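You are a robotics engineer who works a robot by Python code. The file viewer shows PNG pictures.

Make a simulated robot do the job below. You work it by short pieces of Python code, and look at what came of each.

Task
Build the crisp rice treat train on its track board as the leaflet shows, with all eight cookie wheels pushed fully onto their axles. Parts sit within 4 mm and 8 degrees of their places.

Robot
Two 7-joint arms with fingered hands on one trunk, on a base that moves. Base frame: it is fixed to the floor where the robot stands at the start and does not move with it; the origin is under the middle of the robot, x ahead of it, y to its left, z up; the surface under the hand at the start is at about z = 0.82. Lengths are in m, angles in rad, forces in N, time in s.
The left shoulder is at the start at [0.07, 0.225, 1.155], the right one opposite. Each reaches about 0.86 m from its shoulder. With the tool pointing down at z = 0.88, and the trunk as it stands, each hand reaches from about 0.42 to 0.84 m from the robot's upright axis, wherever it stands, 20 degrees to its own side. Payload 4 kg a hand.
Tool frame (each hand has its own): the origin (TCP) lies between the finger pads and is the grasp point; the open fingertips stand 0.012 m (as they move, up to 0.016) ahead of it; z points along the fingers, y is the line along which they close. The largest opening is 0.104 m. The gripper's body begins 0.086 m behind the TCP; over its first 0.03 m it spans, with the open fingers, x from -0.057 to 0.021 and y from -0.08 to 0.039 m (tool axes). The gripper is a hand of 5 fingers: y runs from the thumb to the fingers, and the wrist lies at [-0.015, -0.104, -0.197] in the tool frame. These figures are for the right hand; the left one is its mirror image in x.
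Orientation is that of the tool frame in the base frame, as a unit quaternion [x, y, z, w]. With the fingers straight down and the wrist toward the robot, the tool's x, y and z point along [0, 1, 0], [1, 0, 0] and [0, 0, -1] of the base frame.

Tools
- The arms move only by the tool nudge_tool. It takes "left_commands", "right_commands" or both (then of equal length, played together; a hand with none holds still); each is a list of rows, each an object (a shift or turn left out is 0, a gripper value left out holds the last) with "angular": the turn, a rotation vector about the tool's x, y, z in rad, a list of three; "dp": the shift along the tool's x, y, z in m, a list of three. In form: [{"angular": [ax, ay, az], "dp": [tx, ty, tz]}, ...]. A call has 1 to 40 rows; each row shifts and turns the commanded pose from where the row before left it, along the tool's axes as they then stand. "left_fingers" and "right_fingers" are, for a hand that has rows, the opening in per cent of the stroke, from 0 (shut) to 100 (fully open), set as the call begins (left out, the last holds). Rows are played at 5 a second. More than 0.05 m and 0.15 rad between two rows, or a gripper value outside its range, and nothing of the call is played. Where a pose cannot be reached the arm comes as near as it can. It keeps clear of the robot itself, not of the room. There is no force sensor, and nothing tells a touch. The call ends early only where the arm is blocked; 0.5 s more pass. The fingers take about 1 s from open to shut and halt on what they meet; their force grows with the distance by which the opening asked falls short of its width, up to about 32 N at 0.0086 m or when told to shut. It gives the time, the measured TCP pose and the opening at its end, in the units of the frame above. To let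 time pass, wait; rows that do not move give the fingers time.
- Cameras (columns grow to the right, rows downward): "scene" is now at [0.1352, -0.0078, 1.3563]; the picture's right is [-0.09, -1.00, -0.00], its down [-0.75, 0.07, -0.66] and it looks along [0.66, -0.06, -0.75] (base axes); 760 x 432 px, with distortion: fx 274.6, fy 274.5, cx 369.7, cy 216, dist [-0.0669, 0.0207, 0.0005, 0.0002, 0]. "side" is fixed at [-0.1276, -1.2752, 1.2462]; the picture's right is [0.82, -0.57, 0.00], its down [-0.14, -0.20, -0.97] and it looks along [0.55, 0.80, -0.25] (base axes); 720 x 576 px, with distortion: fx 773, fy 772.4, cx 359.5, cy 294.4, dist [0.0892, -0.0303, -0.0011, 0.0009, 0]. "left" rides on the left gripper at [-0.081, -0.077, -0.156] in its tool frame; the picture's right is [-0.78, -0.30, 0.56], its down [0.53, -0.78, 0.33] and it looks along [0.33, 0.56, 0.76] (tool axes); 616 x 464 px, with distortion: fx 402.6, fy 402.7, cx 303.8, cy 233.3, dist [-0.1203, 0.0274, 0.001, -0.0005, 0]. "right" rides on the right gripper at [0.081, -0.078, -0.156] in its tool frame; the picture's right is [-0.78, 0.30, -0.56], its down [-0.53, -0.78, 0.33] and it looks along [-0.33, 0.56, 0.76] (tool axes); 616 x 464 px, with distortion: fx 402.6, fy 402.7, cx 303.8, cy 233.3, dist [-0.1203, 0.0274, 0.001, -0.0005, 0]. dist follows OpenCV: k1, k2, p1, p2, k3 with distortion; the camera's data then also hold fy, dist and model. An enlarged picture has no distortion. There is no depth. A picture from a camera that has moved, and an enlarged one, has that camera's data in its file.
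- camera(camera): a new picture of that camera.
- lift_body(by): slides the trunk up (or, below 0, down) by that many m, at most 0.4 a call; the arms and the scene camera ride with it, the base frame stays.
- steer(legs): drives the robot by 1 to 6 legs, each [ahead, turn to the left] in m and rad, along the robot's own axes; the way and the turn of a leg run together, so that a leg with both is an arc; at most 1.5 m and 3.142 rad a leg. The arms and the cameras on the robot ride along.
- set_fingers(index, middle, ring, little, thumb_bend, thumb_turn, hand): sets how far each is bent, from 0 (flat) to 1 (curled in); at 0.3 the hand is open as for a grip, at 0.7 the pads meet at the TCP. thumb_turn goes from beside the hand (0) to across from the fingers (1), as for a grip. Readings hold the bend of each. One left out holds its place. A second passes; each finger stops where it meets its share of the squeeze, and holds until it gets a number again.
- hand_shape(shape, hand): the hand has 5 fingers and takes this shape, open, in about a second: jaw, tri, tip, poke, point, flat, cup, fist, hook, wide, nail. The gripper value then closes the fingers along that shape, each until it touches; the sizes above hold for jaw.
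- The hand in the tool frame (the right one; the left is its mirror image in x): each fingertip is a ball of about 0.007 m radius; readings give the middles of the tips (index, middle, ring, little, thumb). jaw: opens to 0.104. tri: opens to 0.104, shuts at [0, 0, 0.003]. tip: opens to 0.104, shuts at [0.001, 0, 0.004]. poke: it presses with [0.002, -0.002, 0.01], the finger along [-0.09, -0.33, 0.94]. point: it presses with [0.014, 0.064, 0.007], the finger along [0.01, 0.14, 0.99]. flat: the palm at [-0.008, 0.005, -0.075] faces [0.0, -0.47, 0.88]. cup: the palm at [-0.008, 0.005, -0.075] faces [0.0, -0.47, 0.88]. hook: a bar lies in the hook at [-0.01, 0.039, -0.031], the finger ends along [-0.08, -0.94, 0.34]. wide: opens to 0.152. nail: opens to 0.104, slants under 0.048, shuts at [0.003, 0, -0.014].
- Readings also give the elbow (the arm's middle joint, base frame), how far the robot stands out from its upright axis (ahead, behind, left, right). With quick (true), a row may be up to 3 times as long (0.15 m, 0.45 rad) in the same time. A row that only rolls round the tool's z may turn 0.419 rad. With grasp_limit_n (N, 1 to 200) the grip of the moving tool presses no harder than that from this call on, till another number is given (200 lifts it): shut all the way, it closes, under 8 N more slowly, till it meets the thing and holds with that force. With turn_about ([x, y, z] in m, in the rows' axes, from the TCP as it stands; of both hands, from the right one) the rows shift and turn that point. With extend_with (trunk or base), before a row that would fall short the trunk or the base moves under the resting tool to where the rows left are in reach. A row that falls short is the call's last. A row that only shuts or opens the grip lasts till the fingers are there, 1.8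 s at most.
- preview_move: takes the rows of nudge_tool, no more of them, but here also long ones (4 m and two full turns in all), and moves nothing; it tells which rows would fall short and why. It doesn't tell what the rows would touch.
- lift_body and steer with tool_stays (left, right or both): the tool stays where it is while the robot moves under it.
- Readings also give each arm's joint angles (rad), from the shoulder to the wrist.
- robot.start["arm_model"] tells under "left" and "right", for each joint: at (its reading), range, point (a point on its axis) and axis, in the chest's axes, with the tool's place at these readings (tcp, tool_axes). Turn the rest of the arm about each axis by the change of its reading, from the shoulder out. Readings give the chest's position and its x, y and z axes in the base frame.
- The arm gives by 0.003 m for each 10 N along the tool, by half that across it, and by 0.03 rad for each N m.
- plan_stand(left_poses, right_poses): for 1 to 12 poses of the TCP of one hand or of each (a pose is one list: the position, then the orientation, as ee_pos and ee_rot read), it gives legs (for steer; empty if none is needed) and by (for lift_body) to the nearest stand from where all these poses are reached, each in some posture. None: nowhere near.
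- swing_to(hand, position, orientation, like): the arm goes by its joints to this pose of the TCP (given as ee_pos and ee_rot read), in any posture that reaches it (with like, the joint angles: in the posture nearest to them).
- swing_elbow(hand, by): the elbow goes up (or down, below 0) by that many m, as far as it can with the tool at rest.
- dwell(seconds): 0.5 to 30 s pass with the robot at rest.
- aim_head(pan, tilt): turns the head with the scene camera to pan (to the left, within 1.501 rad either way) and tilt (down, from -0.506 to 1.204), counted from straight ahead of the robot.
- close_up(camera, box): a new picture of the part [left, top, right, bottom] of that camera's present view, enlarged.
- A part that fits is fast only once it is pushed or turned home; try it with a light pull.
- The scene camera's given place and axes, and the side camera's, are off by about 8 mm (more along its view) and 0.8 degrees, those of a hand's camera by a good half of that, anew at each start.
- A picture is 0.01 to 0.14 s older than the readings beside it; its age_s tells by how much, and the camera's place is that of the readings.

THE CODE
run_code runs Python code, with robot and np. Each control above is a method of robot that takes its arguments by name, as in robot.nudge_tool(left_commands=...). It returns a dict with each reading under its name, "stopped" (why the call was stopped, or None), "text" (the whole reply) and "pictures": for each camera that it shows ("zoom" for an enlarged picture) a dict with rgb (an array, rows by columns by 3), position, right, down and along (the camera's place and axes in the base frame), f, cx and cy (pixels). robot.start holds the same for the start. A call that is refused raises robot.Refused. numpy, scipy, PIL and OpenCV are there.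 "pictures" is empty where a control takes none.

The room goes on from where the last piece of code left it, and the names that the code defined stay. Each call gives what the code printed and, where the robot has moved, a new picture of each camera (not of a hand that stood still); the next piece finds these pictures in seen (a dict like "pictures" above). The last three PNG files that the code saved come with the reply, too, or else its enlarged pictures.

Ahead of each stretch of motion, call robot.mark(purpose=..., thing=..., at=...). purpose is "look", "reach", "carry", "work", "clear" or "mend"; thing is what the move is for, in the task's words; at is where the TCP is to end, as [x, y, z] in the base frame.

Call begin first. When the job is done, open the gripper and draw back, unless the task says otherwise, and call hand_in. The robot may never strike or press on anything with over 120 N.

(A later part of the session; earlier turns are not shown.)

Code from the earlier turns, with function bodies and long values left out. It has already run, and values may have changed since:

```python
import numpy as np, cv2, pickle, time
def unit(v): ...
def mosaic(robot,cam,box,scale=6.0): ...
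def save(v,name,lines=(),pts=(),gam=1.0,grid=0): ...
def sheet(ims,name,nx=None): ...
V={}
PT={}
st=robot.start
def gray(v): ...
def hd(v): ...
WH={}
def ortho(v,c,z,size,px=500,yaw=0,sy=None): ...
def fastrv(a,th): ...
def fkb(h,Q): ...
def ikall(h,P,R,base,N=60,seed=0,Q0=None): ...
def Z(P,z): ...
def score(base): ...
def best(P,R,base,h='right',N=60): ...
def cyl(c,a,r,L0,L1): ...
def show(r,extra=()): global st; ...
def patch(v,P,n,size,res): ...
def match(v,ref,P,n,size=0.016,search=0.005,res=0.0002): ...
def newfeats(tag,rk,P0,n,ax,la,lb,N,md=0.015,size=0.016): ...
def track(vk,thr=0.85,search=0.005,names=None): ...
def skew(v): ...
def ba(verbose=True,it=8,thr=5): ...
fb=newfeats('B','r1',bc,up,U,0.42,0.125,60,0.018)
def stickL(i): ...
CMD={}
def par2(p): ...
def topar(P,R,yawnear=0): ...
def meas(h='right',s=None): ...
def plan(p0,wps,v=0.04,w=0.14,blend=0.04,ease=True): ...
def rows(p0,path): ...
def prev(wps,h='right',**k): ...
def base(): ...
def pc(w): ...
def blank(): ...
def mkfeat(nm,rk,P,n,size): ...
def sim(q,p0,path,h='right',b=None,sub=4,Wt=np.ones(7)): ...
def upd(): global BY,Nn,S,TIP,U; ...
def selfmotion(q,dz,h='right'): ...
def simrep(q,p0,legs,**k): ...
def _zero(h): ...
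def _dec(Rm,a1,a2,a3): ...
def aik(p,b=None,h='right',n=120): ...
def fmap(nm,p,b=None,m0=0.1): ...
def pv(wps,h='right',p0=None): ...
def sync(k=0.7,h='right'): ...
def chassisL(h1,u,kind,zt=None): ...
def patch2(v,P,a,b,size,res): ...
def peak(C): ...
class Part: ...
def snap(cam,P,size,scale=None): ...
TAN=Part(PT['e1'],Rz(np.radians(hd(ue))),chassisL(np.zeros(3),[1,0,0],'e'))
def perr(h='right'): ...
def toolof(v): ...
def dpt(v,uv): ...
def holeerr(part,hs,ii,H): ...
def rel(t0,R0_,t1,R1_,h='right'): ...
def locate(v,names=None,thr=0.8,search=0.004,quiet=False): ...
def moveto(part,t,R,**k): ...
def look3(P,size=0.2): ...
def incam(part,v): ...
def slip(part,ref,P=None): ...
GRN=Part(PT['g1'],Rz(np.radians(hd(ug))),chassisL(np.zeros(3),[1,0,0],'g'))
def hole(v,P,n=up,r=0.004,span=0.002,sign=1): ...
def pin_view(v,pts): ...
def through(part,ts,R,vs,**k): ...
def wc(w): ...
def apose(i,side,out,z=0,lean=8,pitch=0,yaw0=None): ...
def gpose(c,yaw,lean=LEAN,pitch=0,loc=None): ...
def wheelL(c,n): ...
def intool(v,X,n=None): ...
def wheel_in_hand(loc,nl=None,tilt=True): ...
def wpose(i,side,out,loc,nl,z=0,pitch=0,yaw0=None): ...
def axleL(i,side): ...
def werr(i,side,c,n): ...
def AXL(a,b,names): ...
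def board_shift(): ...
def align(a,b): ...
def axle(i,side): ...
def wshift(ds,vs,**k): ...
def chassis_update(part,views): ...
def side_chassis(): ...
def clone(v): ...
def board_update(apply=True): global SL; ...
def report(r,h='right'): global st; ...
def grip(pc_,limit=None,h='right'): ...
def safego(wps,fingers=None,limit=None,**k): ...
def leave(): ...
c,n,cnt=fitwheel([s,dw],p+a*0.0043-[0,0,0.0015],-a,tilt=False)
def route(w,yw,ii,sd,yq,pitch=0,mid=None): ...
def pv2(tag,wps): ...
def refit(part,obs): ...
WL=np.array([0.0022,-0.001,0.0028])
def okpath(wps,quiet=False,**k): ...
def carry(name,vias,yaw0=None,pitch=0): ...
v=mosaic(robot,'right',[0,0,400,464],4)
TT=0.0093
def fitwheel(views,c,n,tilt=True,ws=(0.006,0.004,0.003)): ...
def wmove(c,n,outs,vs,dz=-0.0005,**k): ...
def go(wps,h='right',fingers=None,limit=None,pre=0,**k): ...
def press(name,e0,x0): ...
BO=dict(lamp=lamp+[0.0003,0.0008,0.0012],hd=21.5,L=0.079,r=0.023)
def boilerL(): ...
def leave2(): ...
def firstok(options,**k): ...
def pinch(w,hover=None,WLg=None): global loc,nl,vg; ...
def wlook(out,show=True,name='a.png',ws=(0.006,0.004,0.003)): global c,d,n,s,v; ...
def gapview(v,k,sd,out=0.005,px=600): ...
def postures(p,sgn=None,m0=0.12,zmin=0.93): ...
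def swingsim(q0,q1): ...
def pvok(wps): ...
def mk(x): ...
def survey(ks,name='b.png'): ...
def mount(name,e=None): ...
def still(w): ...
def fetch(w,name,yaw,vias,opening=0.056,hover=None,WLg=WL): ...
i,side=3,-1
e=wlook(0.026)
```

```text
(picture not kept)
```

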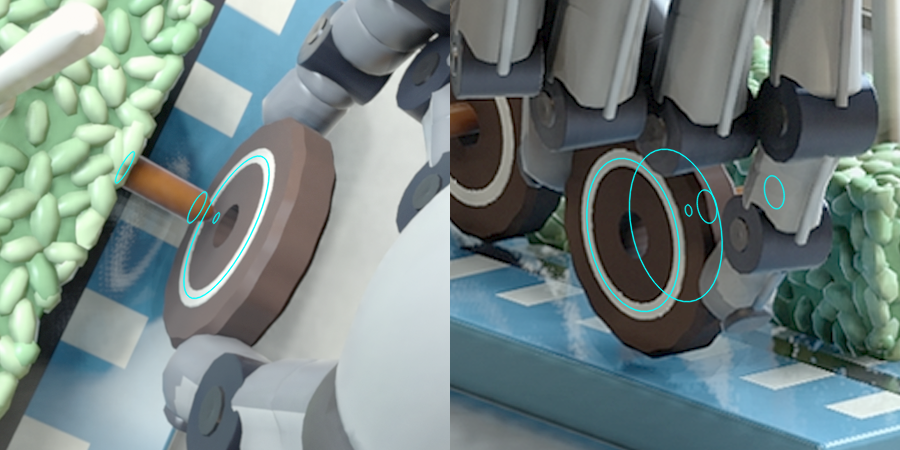

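```python
mount('cookie wheel 6',e)
WL=np.array([0.0024,-0.0012,0.0018])
fetch('W5','cookie wheel 7',hd(WH['W5'][1])+450,[[[0.64,-0.2,0.975,279,4,8]],[[0.66,-0.2,0.98,265,15,15]]],WLg=WL)
survey([(2,-1),(3,-1)])
```

```text
t287.6  [ 0.52   -0.0062  0.8678] err [ 0.4 -0.6  0.8] rot 0.3 w 0.0378 q [-1.   2.1  0.2  2.2 -1.7  1.1  0.6] m0.14
  track 23 med err mm 0.15 t [0.552  0.0607 0.8672] ypr [-81.92   0.     0.  ]
  wheel [ 0.5218 -0.0035  0.8625] hd 8.2 tilt 0.2 [56, 72] res 0.19
  vs axle: out 13.9 along -0.1 up 0.0 mm; yaw 0.1 tilt -0.2
  in tool [ 0.8 -0.9  5.6] [ 0.997 -0.008  0.073]
t288.8  [ 0.5294 -0.0056  0.8667] err [ 1.5 -1.4  0.7] rot 0.2 w 0.0378 q [-1.   2.1  0.2  2.2 -1.7  1.1  0.5] m0.15
  track 22 med err mm 0.14 t [0.552  0.0605 0.8672] ypr [-81.57   0.     0.  ]
  wheel [ 0.5304 -0.0026  0.8619] hd 8.4 tilt 0.4 [26, 72] res 0.25
  vs axle: out 5.6 along 0.0 up -0.6 mm; yaw -0.0 tilt -0.4
  in tool [ 0.9 -0.7  5.6] [ 0.997 -0.013  0.07 ]
t290.8  [ 0.5173 -0.0067  0.8665] err [ 2.6 -0.5  0.5] rot 0.2 w 0.0505 q [-1.   2.1  0.2  2.2 -1.7  1.1  0.6] m0.12
  track 21 med err mm 0.10 t [0.5521 0.0605 0.8672] ypr [-81.49   0.     0.  ]
  wheel [ 0.5305 -0.003   0.8603] hd 8.3 tilt 0.6 [20, 35] res 0.18
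  vs axle: out 5.7 along 0.4 up -2.1 mm; yaw -0.2 tilt -0.6
  in tool [14.1  0.5  7.1] [ 0.998 -0.012  0.067]
t292.5  [ 0.5207 -0.0051  0.8666] err [1.  0.3 0.6] rot 0.3 w 0.0213 q [-1.   2.1  0.2  2.2 -1.7  1.1  0.6] m0.13
  track 23 med err mm 0.13 t [0.5525 0.0608 0.8672] ypr [-80.72   0.     0.  ]
  wheel [ 0.533  -0.0031  0.8604] hd 10.0 tilt -0.3 [17, 29] res 0.22
  vs axle: out 4.5 along 0.8 up -2.0 mm; yaw 0.7 tilt 0.3
  in tool [11.6  0.6  6.9] [ 0.995 -0.035  0.09 ]
[0.0002, 0.0186, 0.0039] [0.0003, -0.0188, 0.0034]
  still? W5 (array([ 0., -0., -0.]), 1.0)
route 0
t298.1  [ 0.8464 -0.5071  0.8559] err [-0.8 -1.1 -0.6] rot 0.3 w 0.0553 q [ 0.6  1.7 -2.3  0.9 -0.9  0.5 -1.4] m0.27
  wheel [ 0.8509 -0.5045  0.8563] hd 12.6 tilt -0.2 [72] res 0.24
  in tool mm [ 2.3 -2.4 -0.7] axis [ 0.998 -0.003  0.07 ]
t298.5  [ 0.8471 -0.5065  0.8591] err [ 0.3 -0.4  0.1] rot 0.4 w 0.0553 q [ 0.6  1.7 -2.3  0.9 -0.9  0.5 -1.4] m0.29
t300.0  [ 0.847  -0.5064  0.8594] err [ 0.2 -0.3  0.4] rot 0.4 w 0.0392 q [ 0.6  1.7 -2.3  0.9 -0.9  0.5 -1.4] m0.29
  wheel [ 0.851  -0.5047  0.8567] hd 14.0 tilt -0.1 [72] res 0.13
  in tool mm [ 2.8 -2.   2.8] axis [ 0.997 -0.026  0.069]
  board moved: stick1 [-0.   0.1  0. ] stick4 [-0.1  0.   0. ] 33
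  track 27 med err mm 0.12 t [0.5276 0.2149 0.867 ] ypr [99.44  0.    0.  ]
  track 31 med err mm 0.11 t [0.5527 0.0604 0.8672] ypr [-80.95   0.     0.  ]
  wheel [0.5194 0.0802 0.8604] hd 9.7 tilt -0.1 [72, 72] res 0.18
2 -1  vs axle: out 4.7 along -0.1 up -2.1 mm; yaw 0.6 tilt 0.1
  wheel [ 0.5329 -0.0027  0.8604] hd 8.7 tilt -0.2 [72, 72] res 0.19
3 -1  vs axle: out 4.5 along 0.0 up -2.1 mm; yaw -0.3 tilt 0.2
at 300 s; pictures: scene, right, side, z.png, a.png, b.png
```

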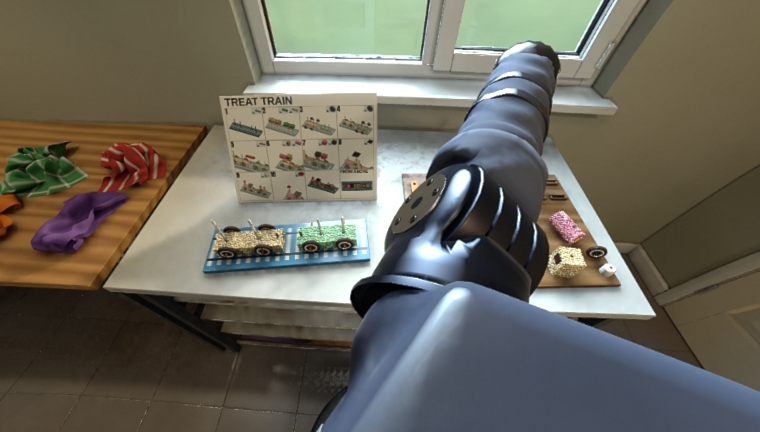

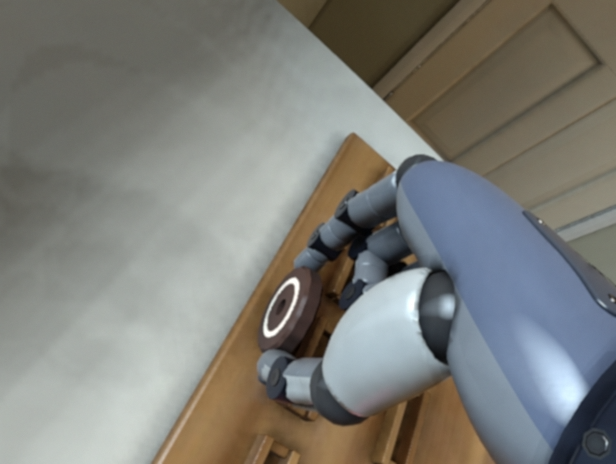

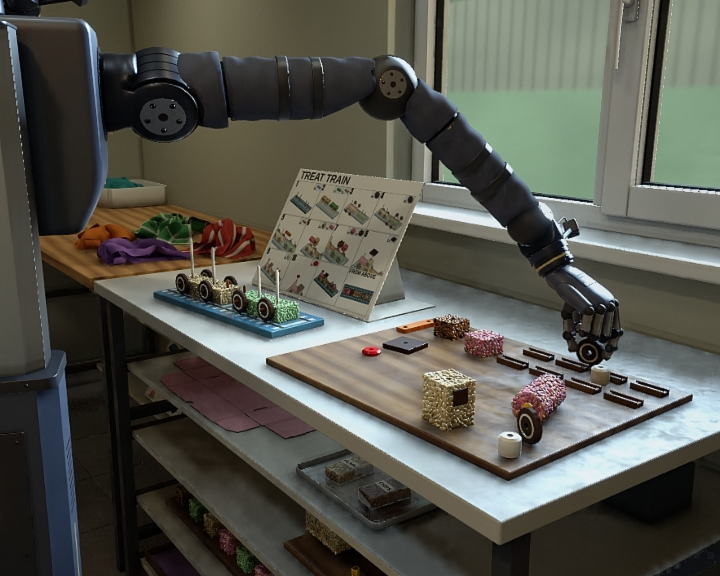

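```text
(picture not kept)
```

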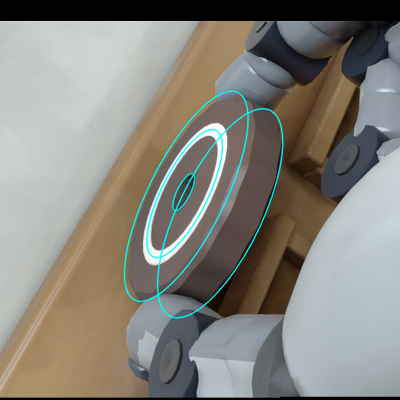

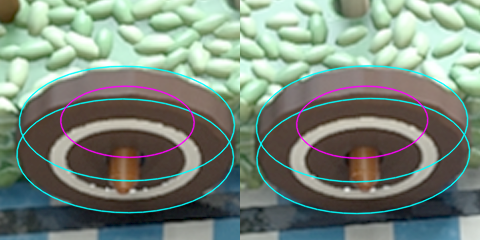

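```python
i,side=2,1
carry('cookie wheel 7',[[[0.72,-0.25,0.975,385,4,0]],[[0.72,-0.3,0.975,410,4,0],[0.66,-0.08,0.975,455,4,0]],[[0.7,-0.2,0.975,370,4,0]]],459,0)
e=wlook(0.026)
```

```text
[True, True, True]
t306.8  [0.6036 0.0937 0.8653] err [ 0.7 -1.6  0.2] rot 0.3 w 0.0387 q [-0.8  2.  -0.2  1.8 -2.5 -0.2 -2.2] m0.37
  track 34 med err mm 0.13 t [0.5528 0.0606 0.8672] ypr [-80.9   0.    0. ]
  wheel [0.6018 0.0924 0.8614] hd -172.1 tilt 0.1 [59, 50] res 0.21
  vs axle: out 28.3 along 1.2 up -1.1 mm; yaw -1.2 tilt -0.1
  in tool [ 2.4 -1.7  3.1] [ 0.997 -0.005  0.072]
at 307 s; pictures: scene, right, side, z.png, a.png
```

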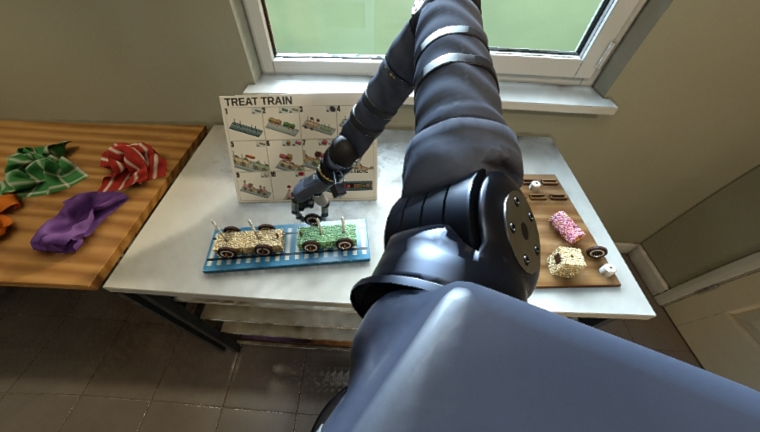

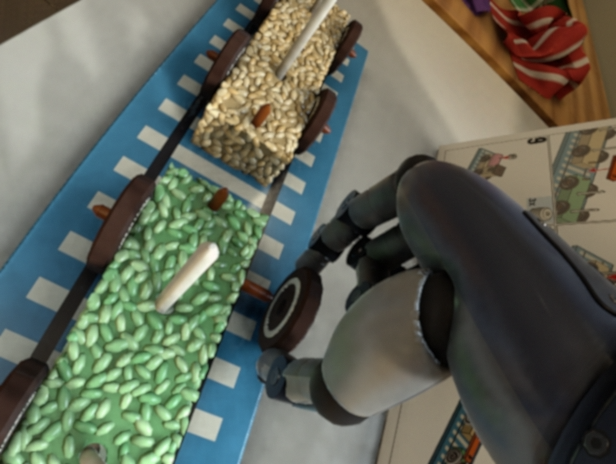

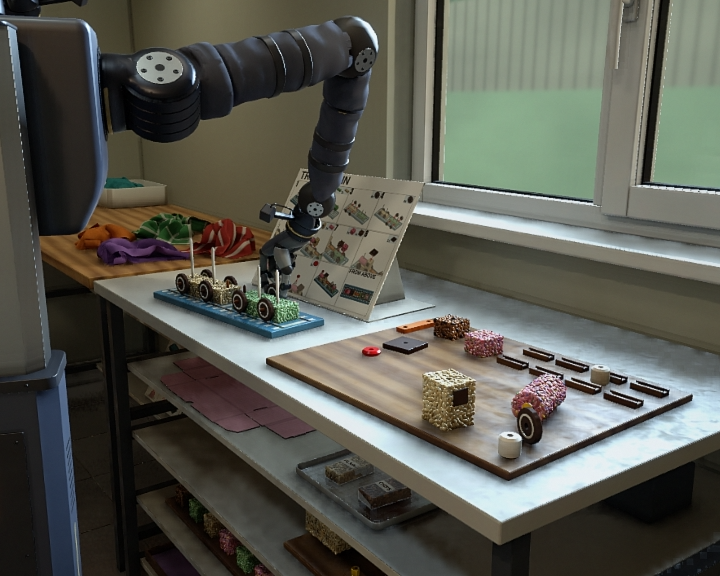

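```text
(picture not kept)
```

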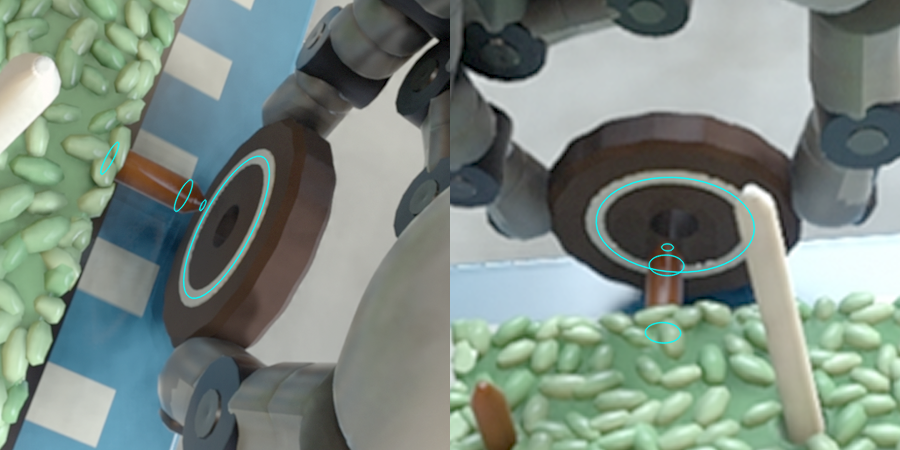

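```python
mount('cookie wheel 7',e)
fetch('W8','cookie wheel 8',hd(WH['W8'][1])+90,[[[0.7,-0.2,0.975,375,4,0],[0.65,-0.48,0.975,285,4,0]],[[0.72,-0.25,0.975,385,4,0],[0.68,-0.5,0.975,290,4,0]],[[0.7,-0.15,0.975,360,4,0],[0.68,-0.4,0.975,275,4,0]]],WLg=WL)
survey([(2,1),(2,-1),(3,-1)])
```

```text
t308.3  [0.5879 0.092  0.8663] err [ 0.4 -2.   0.6] rot 0.3 w 0.0387 q [-0.8  2.  -0.2  1.9 -2.5 -0.2 -2.2] m0.40
  track 35 med err mm 0.12 t [0.5527 0.0607 0.8672] ypr [-80.84   0.     0.  ]
  wheel [0.5856 0.0909 0.8624] hd -171.2 tilt 0.2 [52, 38] res 0.14
  vs axle: out 12.3 along 0.1 up -0.1 mm; yaw -0.3 tilt -0.2
  in tool [ 2.2 -1.5  3.5] [ 0.998 -0.006  0.069]
t309.4  [0.5809 0.0899 0.8653] err [ 0.2 -3.1  0.5] rot 0.2 w 0.0387 q [-0.7  2.  -0.2  1.9 -2.5 -0.1 -2.3] m0.39
  track 33 med err mm 0.13 t [0.5523 0.0607 0.8672] ypr [-80.53   0.     0.  ]
  wheel [0.58   0.09   0.8615] hd -170.5 tilt -1.2 [29, 39] res 0.30
  vs axle: out 7.2 along 0.3 up -1.0 mm; yaw 0.0 tilt 1.2
  in tool [ 2.  -1.5  3.3] [ 0.996 -0.009  0.086]
t311.3  [0.5941 0.0938 0.8649] err [ 1.3 -1.2  0.1] rot 0.2 w 0.0503 q [-0.8  2.  -0.2  1.8 -2.5 -0.2 -2.2] m0.37
  track 34 med err mm 0.13 t [0.5523 0.0606 0.8672] ypr [-80.58   0.     0.  ]
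  wheel [0.5799 0.0902 0.8612] hd -170.4 tilt 0.3 [36, 41] res 0.34
  vs axle: out 7.1 along 0.0 up -1.3 mm; yaw 0.2 tilt -0.3
  in tool [14.4 -1.4  3.2] [ 0.998 -0.011  0.059]
t313.5  [0.5874 0.0936 0.8659] err [ 1.2 -0.3  1.1] rot 0.2 w 0.0241 q [-0.8  2.  -0.2  1.9 -2.5 -0.1 -2.2] m0.39
  track 34 med err mm 0.13 t [0.5503 0.0602 0.8672] ypr [-79.43   0.     0.  ]
  wheel [0.5756 0.0903 0.8617] hd -167.4 tilt -3.4 [13, 21] res 0.23
  vs axle: out 5.4 along -0.3 up -0.8 mm; yaw 2.0 tilt 3.4
  in tool [12.1 -1.4  4.2] [ 0.99  -0.062  0.123]
[0.0005, 0.0184, 0.0037] [0.0004, -0.0187, 0.0032]
  still? W8 (array([-0.,  0.,  0.]), 0.99)
route 0
t321.6  [ 0.5535 -0.6553  0.8548] err [-0.  -1.2 -1.3] rot 0.2 w 0.0566 q [ 1.3  2.5 -2.6  1.5 -2.   0.7 -0.8] m0.01
  wheel [ 0.5583 -0.6542  0.8548] hd -12.7 tilt 0.0 [71] res 0.16
  in tool mm [ 2.8 -2.1 -1.5] axis [0.998 0.    0.07 ]
t322.2  [ 0.5525 -0.6551  0.8579] err [-1.3 -0.9 -1.4] rot 0.2 w 0.0566 q [ 1.2  2.5 -2.6  1.5 -2.   0.7 -0.8] m0.01
t323.7  [ 0.5525 -0.6551  0.8579] err [-1.3 -0.9 -1.4] rot 0.2 w 0.0403 q [ 1.2  2.5 -2.6  1.5 -2.   0.7 -0.8] m0.01
  wheel [ 0.5578 -0.6559  0.8565] hd -13.2 tilt 0.3 [65] res 0.15
  in tool mm [ 3.1 -1.6  2.1] axis [0.998 0.011 0.066]
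  board moved: stick1 [-0.   0.1  0. ] stick4 [-0.1  0.   0. ] 31
  track 26 med err mm 0.10 t [0.5276 0.215  0.867 ] ypr [99.43  0.    0.  ]
  track 32 med err mm 0.11 t [0.5503 0.06   0.8672] ypr [-79.51   0.     0.  ]
  wheel [0.5761 0.0903 0.8612] hd -170.1 tilt -4.1 [28, 19] res 0.30
2 1  vs axle: out 5.9 along -0.4 up -1.2 mm; yaw -0.6 tilt 4.1
  wheel [0.5165 0.0789 0.8604] hd 11.2 tilt -0.3 [72, 72] res 0.21
2 -1  vs axle: out 4.7 along 0.0 up -2.1 mm; yaw 0.7 tilt 0.3
  wheel [ 0.5322 -0.0035  0.8604] hd 10.5 tilt -0.2 [72, 72] res 0.19
3 -1  vs axle: out 4.4 along 0.2 up -2.1 mm; yaw -0.0 tilt 0.2
at 324 s; pictures: scene, right, side, z.png, a.png, b.png
```

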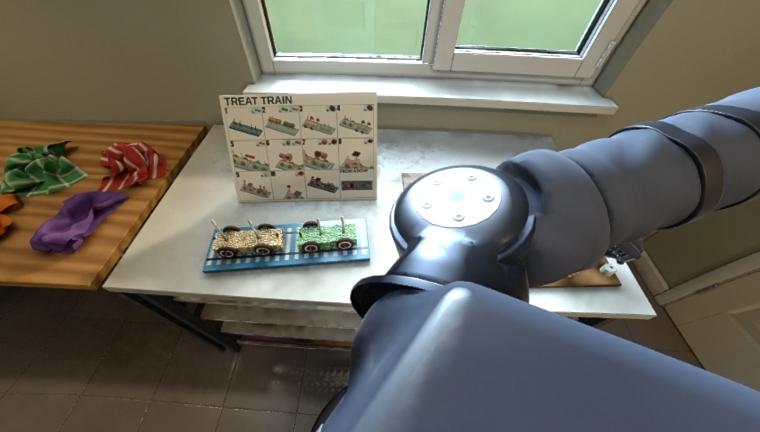

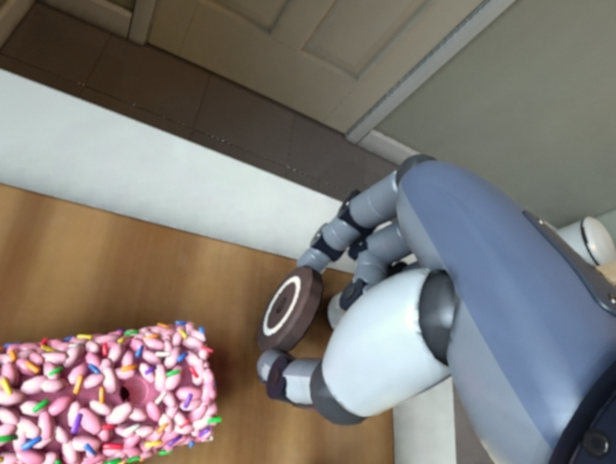

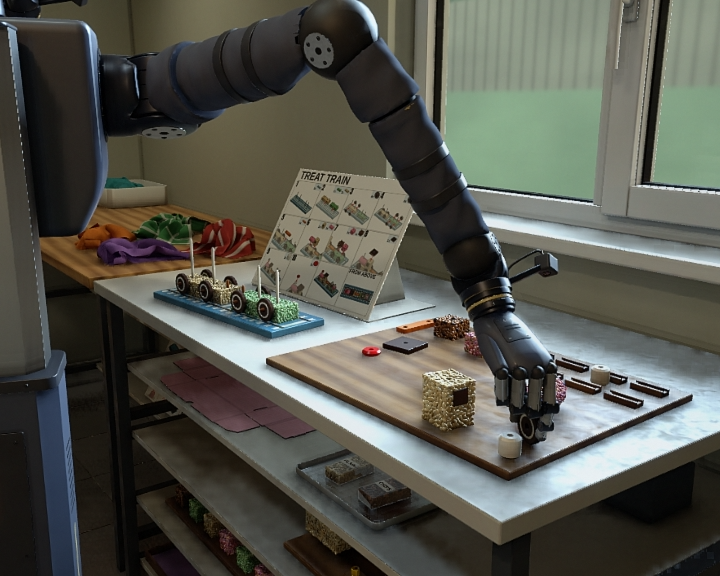

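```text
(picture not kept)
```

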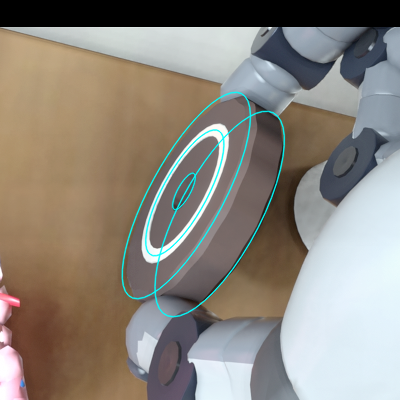

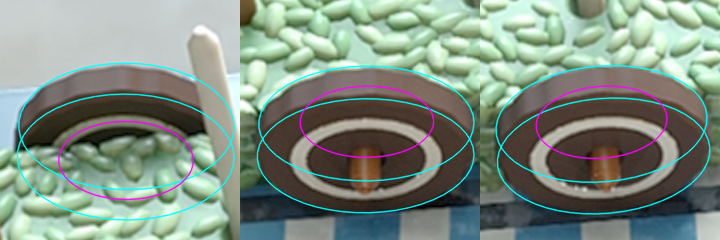

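```python
V['r9']=mosaic(robot,'right',[0,290,330,464],5)
i,side=3,1
carry('cookie wheel 8',[[[0.66,-0.48,0.975,285,4,0],[0.7,-0.2,0.975,375,4,0]],[[0.68,-0.5,0.975,290,4,0],[0.72,-0.25,0.975,385,4,0]],[[0.68,-0.4,0.975,275,4,0],[0.7,-0.15,0.975,360,4,0]]],459,0)
mount('cookie wheel 8')
v6=mosaic(robot,'right',[0,0,380,464],4); locate(v6,fb)
sheet([save(v6.around(GRN.w([0.015,0,0]),0.16,800),None,lines=GRN.lines()[:1],gam=0.6),gapview(v6,2,1,px=500)],'b.png')
```

```text
[True, True, True]
t331.5  [0.6137 0.0121 0.8655] err [-1.4 -1.4  1.1] rot 0.3 w 0.0399 q [-0.4  1.9 -0.7  1.8 -2.5 -0.3 -2.3] m0.33
  track 31 med err mm 0.10 t [0.5504 0.06   0.8672] ypr [-79.61   0.     0.  ]
  wheel [0.6112 0.011  0.8619] hd -168.6 tilt -0.9 [56, 61] res 0.30
  vs axle: out 26.0 along -0.4 up -0.6 mm; yaw 1.0 tilt 0.9
  in tool [ 2.9 -1.5  2.2] [ 0.996 -0.006  0.084]
t332.7  [0.6026 0.0102 0.8666] err [ 0.2 -1.   2.2] rot 0.4 w 0.04 q [-0.4  1.9 -0.7  1.9 -2.5 -0.3 -2.4] m0.36
  track 30 med err mm 0.10 t [0.5504 0.06   0.8672] ypr [-79.63   0.     0.  ]
  wheel [0.5996 0.0099 0.8616] hd -168.8 tilt 0.3 [54, 44] res 0.13
  vs axle: out 14.4 along -1.2 up -0.9 mm; yaw 0.8 tilt -0.3
  in tool [ 2.6 -1.2  3. ] [ 0.997 -0.016  0.078]
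t333.9  [0.5939 0.0091 0.8662] err [0.1 0.5 1.9] rot 0.6 w 0.0387 q [-0.3  1.9 -0.7  1.9 -2.5 -0.3 -2.4] m0.38
  track 32 med err mm 0.12 t [0.5506 0.0595 0.8672] ypr [-80.18   0.     0.  ]
  wheel [0.5917 0.006  0.8613] hd -169.2 tilt 0.6 [29, 25] res 0.30
  vs axle: out 6.4 along 0.6 up -1.2 mm; yaw 1.0 tilt -0.6
  in tool [ 2.4 -1.9  3.2] [ 0.997 -0.018  0.073]
t336.0  [0.6061 0.0106 0.866 ] err [ 0.7 -0.   1.7] rot 0.4 w 0.0509 q [-0.4  1.9 -0.7  1.9 -2.5 -0.3 -2.4] m0.36
  track 31 med err mm 0.11 t [0.5507 0.0594 0.8672] ypr [-80.19   0.     0.  ]
  wheel [0.5919 0.0067 0.8611] hd -170.0 tilt -0.8 [16, 25] res 0.19
  vs axle: out 6.7 along -0.2 up -1.4 mm; yaw 0.2 tilt 0.8
  in tool [13.  -1.4  3.6] [ 0.996 -0.011  0.091]
t338.0  [0.6008 0.0076 0.8653] err [ 0.2 -2.2  1. ] rot 0.4 w 0.0228 q [-0.3  1.9 -0.7  1.9 -2.5 -0.3 -2.4] m0.37
  track 28 med err mm 0.09 t [0.5506 0.0593 0.8672] ypr [-81.04   0.     0.  ]
  wheel [0.5899 0.006  0.8611] hd -169.6 tilt -0.4 [20, 19] res 0.27
  vs axle: out 5.5 along -0.2 up -1.3 mm; yaw 1.4 tilt 0.4
  in tool [11.6 -1.8  4.3] [ 0.996 -0.017  0.085]
[-0.0003, 0.0182, 0.0039] [-0.0009, -0.0194, 0.0026]
  locate right 16 d [-0.2 -0.   1.   0.1 -0.5  1.4] med 0.77
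at 338 s; pictures: scene, right, side, z.png, a.png, b.png
```

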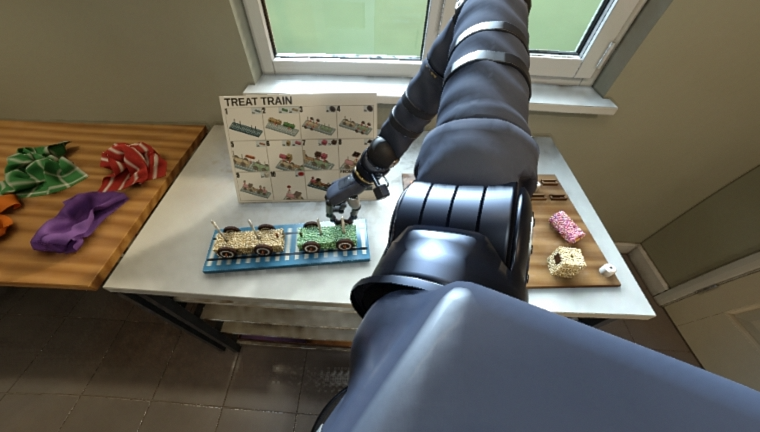

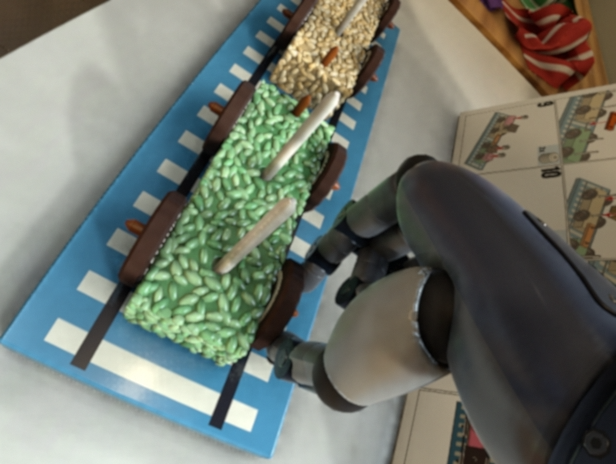

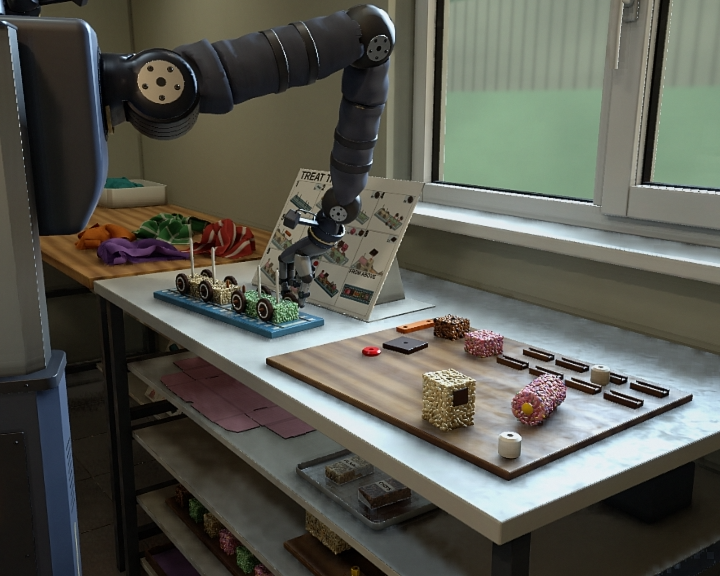

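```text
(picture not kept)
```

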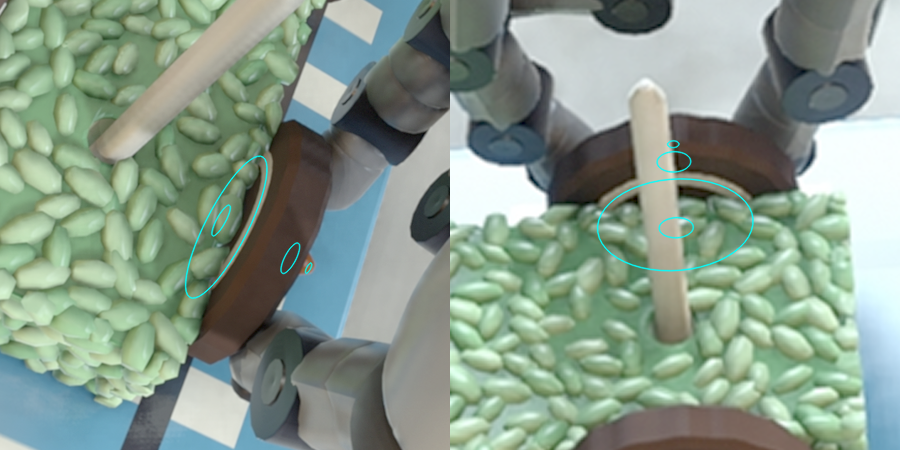

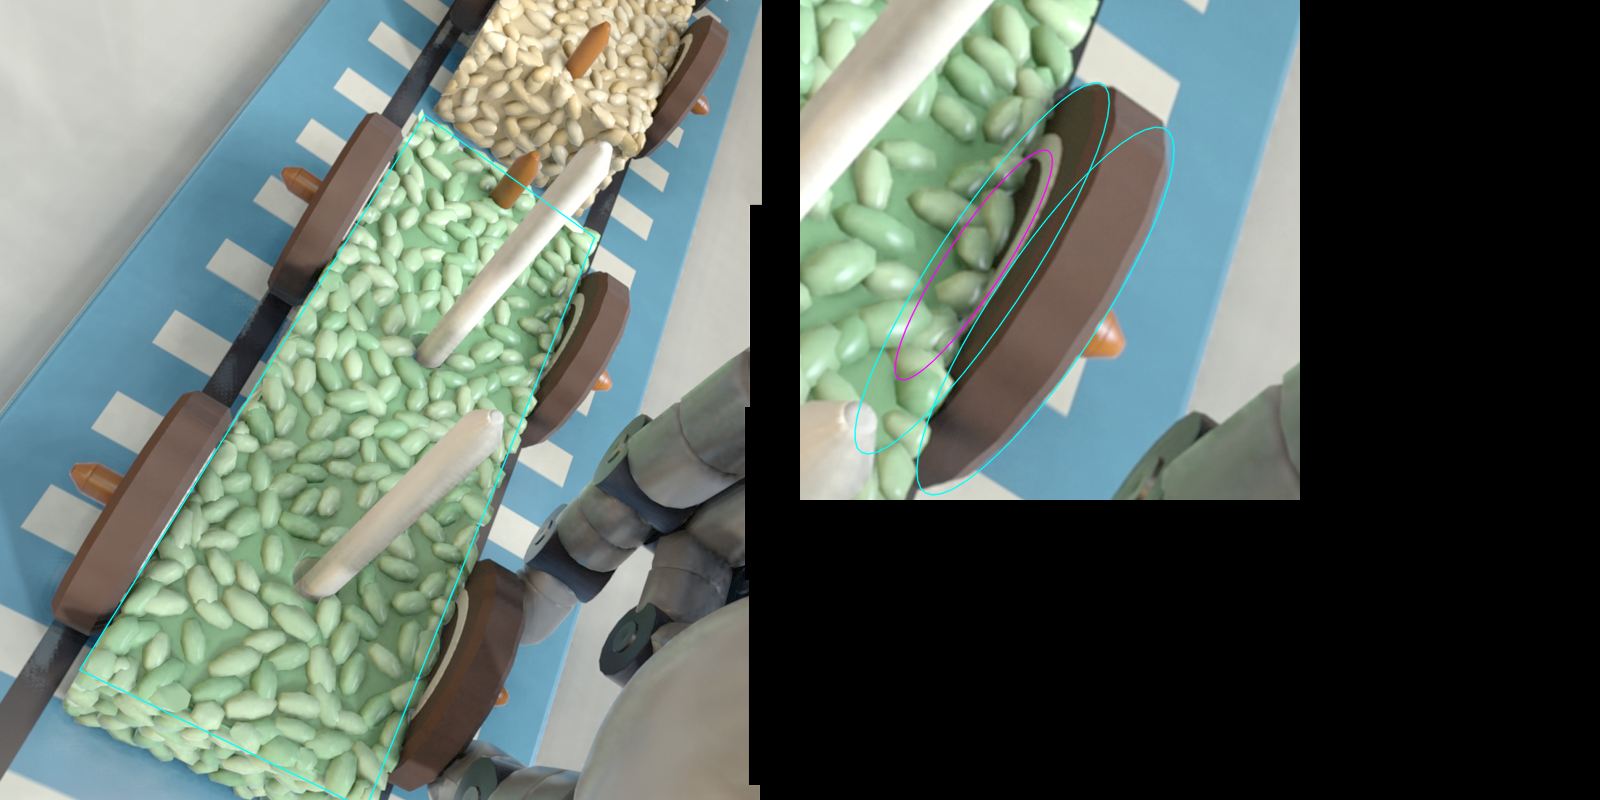

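```python
import glob
fs=sorted(glob.glob('/workdir/runs/start0/lib*.py'))
print(open(fs[5]).read()[:3500])
import types,inspect
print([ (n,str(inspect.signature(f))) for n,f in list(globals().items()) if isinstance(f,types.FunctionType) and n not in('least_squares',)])
```

```text
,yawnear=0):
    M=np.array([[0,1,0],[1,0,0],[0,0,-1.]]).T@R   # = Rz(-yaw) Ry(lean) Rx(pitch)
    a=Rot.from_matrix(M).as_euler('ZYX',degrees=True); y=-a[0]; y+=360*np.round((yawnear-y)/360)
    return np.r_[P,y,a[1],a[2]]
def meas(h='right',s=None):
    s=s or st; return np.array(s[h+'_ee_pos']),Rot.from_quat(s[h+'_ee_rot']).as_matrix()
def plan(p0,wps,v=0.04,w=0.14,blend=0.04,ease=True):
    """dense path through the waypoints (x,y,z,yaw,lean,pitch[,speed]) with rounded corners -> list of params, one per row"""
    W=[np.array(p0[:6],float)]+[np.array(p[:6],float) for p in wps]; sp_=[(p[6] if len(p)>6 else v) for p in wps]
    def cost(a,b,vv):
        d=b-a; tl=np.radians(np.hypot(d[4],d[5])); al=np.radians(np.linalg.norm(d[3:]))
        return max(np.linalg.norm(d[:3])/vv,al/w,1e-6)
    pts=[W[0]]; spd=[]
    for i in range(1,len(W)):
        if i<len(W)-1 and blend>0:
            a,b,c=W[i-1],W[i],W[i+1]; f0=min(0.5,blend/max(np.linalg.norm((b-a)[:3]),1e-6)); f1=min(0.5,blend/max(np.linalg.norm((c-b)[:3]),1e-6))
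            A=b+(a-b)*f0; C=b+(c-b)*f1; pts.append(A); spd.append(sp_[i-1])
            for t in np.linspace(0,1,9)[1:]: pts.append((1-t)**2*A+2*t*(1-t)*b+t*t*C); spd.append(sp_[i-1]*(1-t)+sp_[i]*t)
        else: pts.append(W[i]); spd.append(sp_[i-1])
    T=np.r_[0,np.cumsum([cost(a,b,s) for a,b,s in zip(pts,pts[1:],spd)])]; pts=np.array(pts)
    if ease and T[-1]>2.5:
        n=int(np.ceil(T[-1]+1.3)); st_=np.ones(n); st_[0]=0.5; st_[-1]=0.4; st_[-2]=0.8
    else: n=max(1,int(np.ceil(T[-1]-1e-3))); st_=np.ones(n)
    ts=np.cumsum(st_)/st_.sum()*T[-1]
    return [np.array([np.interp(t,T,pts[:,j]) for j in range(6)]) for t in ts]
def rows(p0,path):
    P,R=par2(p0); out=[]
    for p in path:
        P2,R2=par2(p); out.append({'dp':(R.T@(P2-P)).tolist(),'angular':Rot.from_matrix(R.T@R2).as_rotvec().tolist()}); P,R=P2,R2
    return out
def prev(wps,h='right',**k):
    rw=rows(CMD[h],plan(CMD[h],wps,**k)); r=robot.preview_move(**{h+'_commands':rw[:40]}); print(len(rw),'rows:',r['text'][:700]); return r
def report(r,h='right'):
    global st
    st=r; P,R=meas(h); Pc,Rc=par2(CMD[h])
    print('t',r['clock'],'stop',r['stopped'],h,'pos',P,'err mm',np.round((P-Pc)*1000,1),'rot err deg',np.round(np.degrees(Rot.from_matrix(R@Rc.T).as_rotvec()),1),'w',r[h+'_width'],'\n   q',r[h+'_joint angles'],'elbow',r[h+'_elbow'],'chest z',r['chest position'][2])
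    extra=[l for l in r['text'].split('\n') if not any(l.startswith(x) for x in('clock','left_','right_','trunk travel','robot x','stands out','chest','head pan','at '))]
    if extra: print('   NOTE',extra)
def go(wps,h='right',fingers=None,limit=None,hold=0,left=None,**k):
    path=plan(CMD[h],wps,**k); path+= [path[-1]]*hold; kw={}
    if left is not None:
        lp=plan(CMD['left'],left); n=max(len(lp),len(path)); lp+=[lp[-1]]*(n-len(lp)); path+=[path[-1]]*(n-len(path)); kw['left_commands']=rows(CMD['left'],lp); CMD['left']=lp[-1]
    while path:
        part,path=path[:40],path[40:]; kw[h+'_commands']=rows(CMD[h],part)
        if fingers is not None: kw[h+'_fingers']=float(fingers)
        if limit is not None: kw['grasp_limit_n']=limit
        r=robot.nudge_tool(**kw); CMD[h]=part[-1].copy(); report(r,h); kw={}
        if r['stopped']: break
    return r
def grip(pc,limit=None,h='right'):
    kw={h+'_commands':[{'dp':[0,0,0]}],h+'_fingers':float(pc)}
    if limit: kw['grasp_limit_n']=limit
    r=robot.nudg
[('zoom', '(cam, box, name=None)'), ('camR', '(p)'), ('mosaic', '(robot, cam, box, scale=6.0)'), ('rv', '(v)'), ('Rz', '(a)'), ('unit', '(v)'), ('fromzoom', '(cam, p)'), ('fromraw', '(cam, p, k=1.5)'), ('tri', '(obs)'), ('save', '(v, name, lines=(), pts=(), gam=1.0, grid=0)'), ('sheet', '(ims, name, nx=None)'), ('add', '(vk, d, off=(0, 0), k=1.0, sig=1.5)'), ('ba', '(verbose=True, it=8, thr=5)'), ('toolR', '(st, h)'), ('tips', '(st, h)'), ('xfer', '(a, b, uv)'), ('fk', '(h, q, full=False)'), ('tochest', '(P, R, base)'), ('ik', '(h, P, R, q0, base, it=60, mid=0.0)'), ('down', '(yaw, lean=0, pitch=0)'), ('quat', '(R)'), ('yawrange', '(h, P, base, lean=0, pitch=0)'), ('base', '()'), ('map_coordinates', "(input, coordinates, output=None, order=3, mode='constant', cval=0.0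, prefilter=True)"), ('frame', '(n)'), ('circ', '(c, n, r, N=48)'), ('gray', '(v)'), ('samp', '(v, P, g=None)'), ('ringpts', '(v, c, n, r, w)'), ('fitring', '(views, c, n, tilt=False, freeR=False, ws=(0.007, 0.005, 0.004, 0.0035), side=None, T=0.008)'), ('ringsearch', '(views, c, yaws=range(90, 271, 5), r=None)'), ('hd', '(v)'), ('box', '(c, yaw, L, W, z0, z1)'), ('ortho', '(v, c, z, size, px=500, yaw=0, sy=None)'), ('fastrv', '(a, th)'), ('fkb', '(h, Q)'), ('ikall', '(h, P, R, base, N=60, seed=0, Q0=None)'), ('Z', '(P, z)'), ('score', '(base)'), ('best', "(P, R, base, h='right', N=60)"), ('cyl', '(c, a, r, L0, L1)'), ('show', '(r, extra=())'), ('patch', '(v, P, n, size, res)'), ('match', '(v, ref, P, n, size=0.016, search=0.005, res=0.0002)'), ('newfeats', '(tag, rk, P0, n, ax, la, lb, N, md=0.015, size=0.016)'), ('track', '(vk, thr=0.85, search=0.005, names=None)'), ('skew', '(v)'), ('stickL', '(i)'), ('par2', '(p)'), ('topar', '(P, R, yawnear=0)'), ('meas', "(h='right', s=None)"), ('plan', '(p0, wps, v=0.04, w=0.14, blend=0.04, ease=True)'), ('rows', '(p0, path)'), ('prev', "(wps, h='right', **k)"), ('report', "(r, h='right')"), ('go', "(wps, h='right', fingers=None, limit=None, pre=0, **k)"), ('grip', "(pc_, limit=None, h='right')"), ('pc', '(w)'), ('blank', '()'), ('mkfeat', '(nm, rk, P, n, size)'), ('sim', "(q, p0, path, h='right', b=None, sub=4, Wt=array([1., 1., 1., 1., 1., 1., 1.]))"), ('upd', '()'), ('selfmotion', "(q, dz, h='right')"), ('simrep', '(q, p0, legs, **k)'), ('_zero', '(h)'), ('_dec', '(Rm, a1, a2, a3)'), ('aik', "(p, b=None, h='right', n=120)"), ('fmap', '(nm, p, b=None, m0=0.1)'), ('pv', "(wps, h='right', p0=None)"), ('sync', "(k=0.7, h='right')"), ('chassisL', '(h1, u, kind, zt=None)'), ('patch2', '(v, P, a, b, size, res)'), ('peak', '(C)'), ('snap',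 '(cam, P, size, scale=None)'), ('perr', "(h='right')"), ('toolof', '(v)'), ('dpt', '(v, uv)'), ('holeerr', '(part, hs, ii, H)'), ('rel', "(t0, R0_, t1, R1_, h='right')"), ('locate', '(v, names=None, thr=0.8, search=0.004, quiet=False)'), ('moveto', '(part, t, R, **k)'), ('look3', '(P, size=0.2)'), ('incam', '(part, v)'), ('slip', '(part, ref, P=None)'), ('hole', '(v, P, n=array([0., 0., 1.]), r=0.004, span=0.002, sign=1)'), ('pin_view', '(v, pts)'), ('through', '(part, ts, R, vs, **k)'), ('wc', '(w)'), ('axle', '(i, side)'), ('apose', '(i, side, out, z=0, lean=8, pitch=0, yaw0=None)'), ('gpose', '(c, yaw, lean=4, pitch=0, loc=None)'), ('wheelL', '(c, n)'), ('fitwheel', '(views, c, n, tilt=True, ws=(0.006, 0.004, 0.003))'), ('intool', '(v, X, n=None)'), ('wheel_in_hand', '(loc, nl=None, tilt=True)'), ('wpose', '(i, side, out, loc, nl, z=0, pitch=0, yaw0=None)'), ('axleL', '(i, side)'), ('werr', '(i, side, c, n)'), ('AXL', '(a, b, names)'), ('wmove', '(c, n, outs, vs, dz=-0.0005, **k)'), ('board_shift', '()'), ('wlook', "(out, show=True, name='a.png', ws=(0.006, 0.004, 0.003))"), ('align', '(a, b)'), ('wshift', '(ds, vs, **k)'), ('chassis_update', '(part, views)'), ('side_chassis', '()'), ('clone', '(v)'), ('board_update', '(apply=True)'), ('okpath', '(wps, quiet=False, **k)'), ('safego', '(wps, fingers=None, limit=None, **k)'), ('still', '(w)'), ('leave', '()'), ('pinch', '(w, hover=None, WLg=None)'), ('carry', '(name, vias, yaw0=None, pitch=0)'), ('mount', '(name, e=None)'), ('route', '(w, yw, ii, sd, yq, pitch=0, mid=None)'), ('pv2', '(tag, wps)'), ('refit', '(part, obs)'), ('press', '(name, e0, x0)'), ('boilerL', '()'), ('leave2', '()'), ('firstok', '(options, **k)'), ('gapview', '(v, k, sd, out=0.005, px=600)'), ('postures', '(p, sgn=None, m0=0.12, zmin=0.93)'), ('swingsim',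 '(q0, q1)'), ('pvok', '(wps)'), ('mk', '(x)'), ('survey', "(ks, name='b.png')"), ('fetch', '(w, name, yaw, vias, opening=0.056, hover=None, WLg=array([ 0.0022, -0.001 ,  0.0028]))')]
at 338 s; pictures: none, as the robot has not moved
```

```python
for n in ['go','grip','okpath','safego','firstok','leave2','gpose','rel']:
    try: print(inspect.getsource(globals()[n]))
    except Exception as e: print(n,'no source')
print(list(V.keys())); print(BO, {k:PT[k] for k in ['cpF','cpN','cab','choc','pink','roof','red','mA','mB','mC','bh']})
sc=mosaic(robot,'scene',[0,0,760,432],2); sd=mosaic(robot,'side',[100,220,560,460],3.5)
save(sc,'a.png',gam=0.8); save(sd,'b.png',gam=0.8); save(V['r0'],'c.png',gam=0.8); print(V['r0'].rgb.shape)
```

```text
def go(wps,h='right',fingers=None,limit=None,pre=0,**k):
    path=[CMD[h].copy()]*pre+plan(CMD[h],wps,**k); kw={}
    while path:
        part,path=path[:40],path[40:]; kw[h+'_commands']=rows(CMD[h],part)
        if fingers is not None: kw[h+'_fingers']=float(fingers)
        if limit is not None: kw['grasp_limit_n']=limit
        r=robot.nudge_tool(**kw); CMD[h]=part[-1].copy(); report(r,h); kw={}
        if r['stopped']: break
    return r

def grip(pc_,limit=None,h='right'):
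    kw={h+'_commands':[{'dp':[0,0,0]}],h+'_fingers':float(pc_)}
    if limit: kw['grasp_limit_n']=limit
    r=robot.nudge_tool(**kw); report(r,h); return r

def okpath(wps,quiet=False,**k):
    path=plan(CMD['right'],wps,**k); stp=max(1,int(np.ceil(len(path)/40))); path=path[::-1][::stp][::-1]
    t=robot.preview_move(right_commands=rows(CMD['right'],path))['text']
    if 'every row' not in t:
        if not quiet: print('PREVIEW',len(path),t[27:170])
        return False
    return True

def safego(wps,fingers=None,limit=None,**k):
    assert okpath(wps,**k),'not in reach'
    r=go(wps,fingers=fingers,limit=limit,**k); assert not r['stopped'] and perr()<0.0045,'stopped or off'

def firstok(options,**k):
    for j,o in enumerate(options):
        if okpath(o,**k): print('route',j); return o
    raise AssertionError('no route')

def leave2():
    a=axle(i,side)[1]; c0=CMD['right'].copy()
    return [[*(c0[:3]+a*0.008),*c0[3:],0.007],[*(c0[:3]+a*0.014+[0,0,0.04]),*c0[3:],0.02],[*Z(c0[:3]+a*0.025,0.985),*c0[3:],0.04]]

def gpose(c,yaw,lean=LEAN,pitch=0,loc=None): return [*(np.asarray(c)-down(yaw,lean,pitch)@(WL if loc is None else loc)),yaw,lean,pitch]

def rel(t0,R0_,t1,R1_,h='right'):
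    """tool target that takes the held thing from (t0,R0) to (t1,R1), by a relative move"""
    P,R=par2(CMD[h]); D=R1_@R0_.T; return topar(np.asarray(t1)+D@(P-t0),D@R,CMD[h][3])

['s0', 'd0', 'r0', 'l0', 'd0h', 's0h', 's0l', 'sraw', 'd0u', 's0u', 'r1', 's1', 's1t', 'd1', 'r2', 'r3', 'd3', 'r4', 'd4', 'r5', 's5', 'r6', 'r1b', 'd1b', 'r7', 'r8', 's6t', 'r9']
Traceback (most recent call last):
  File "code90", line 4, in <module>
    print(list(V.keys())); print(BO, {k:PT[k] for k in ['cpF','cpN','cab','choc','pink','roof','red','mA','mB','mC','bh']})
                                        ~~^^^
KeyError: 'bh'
at 338 s; pictures: none, as the robot has not moved
```

```python
print(BO, {k:PT[k] for k in ['cpF','cpN','cab','choc','pink','roof','red','mA','mB','mC'] if k in PT}); print([k for k in PT if not k[-1].isdigit()])
sc=mosaic(robot,'scene',[0,0,760,432],2); sd=mosaic(robot,'side',[100,220,560,460],3.5)
save(sc,'a.png',gam=0.8); save(sd,'b.png',gam=0.8); v=V['r0']; k=1800/v.rgb.shape[1]; save(v.crop(np.array(v.rgb.shape[1::-1])/2,v.rgb.shape[1],v.rgb.shape[0],k),'c.png',gam=0.8); print(V['r0'].rgb.shape, sc.rgb.shape, sd.rgb.shape)
```

```text
{'lamp': array([ 0.5955, -0.6156,  0.8554]), 'hd': 21.5, 'L': 0.079, 'r': 0.023} {'cpF': array([ 0.7792, -0.188 ,  0.8419]), 'cpN': array([ 0.7195, -0.1936,  0.8419]), 'cab': array([ 0.5149, -0.5498,  0.8924]), 'choc': array([ 0.7725, -0.2616,  0.8635]), 'pink': array([ 0.7532, -0.3639,  0.8633]), 'roof': array([ 0.6615, -0.2698,  0.8414]), 'red': array([ 0.5924, -0.2658,  0.8416]), 'mA': array([ 0.5669, -0.4539,  0.8586]), 'mB': array([ 0.7972, -0.5676,  0.8587]), 'mC': array([ 0.5102, -0.667 ,  0.8585])}
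['bFL', 'bFR', 'bNL', 'bNR', 'cab', 'choc', 'cpF', 'cpN', 'eFL', 'eFR', 'eNL', 'eNR', 'ep', 'gFL', 'gFR', 'gNL', 'gNR', 'gp', 'lfR', 'mA', 'mB', 'mC', 'pink', 'rFL', 'rFR', 'rNL', 'rNR', 'red', 'roof', 'trFL', 'trFR', 'trNL', 'trNR', 'fpink', 'fchoc', 'fcab', 'froof', 'fred', 'fcpF', 'fcpN', 'fmA', 'fmB']
(1729, 1891, 3) (912, 1598, 3) (995, 1783, 3)
at 338 s; pictures: a.png, b.png, c.png
```

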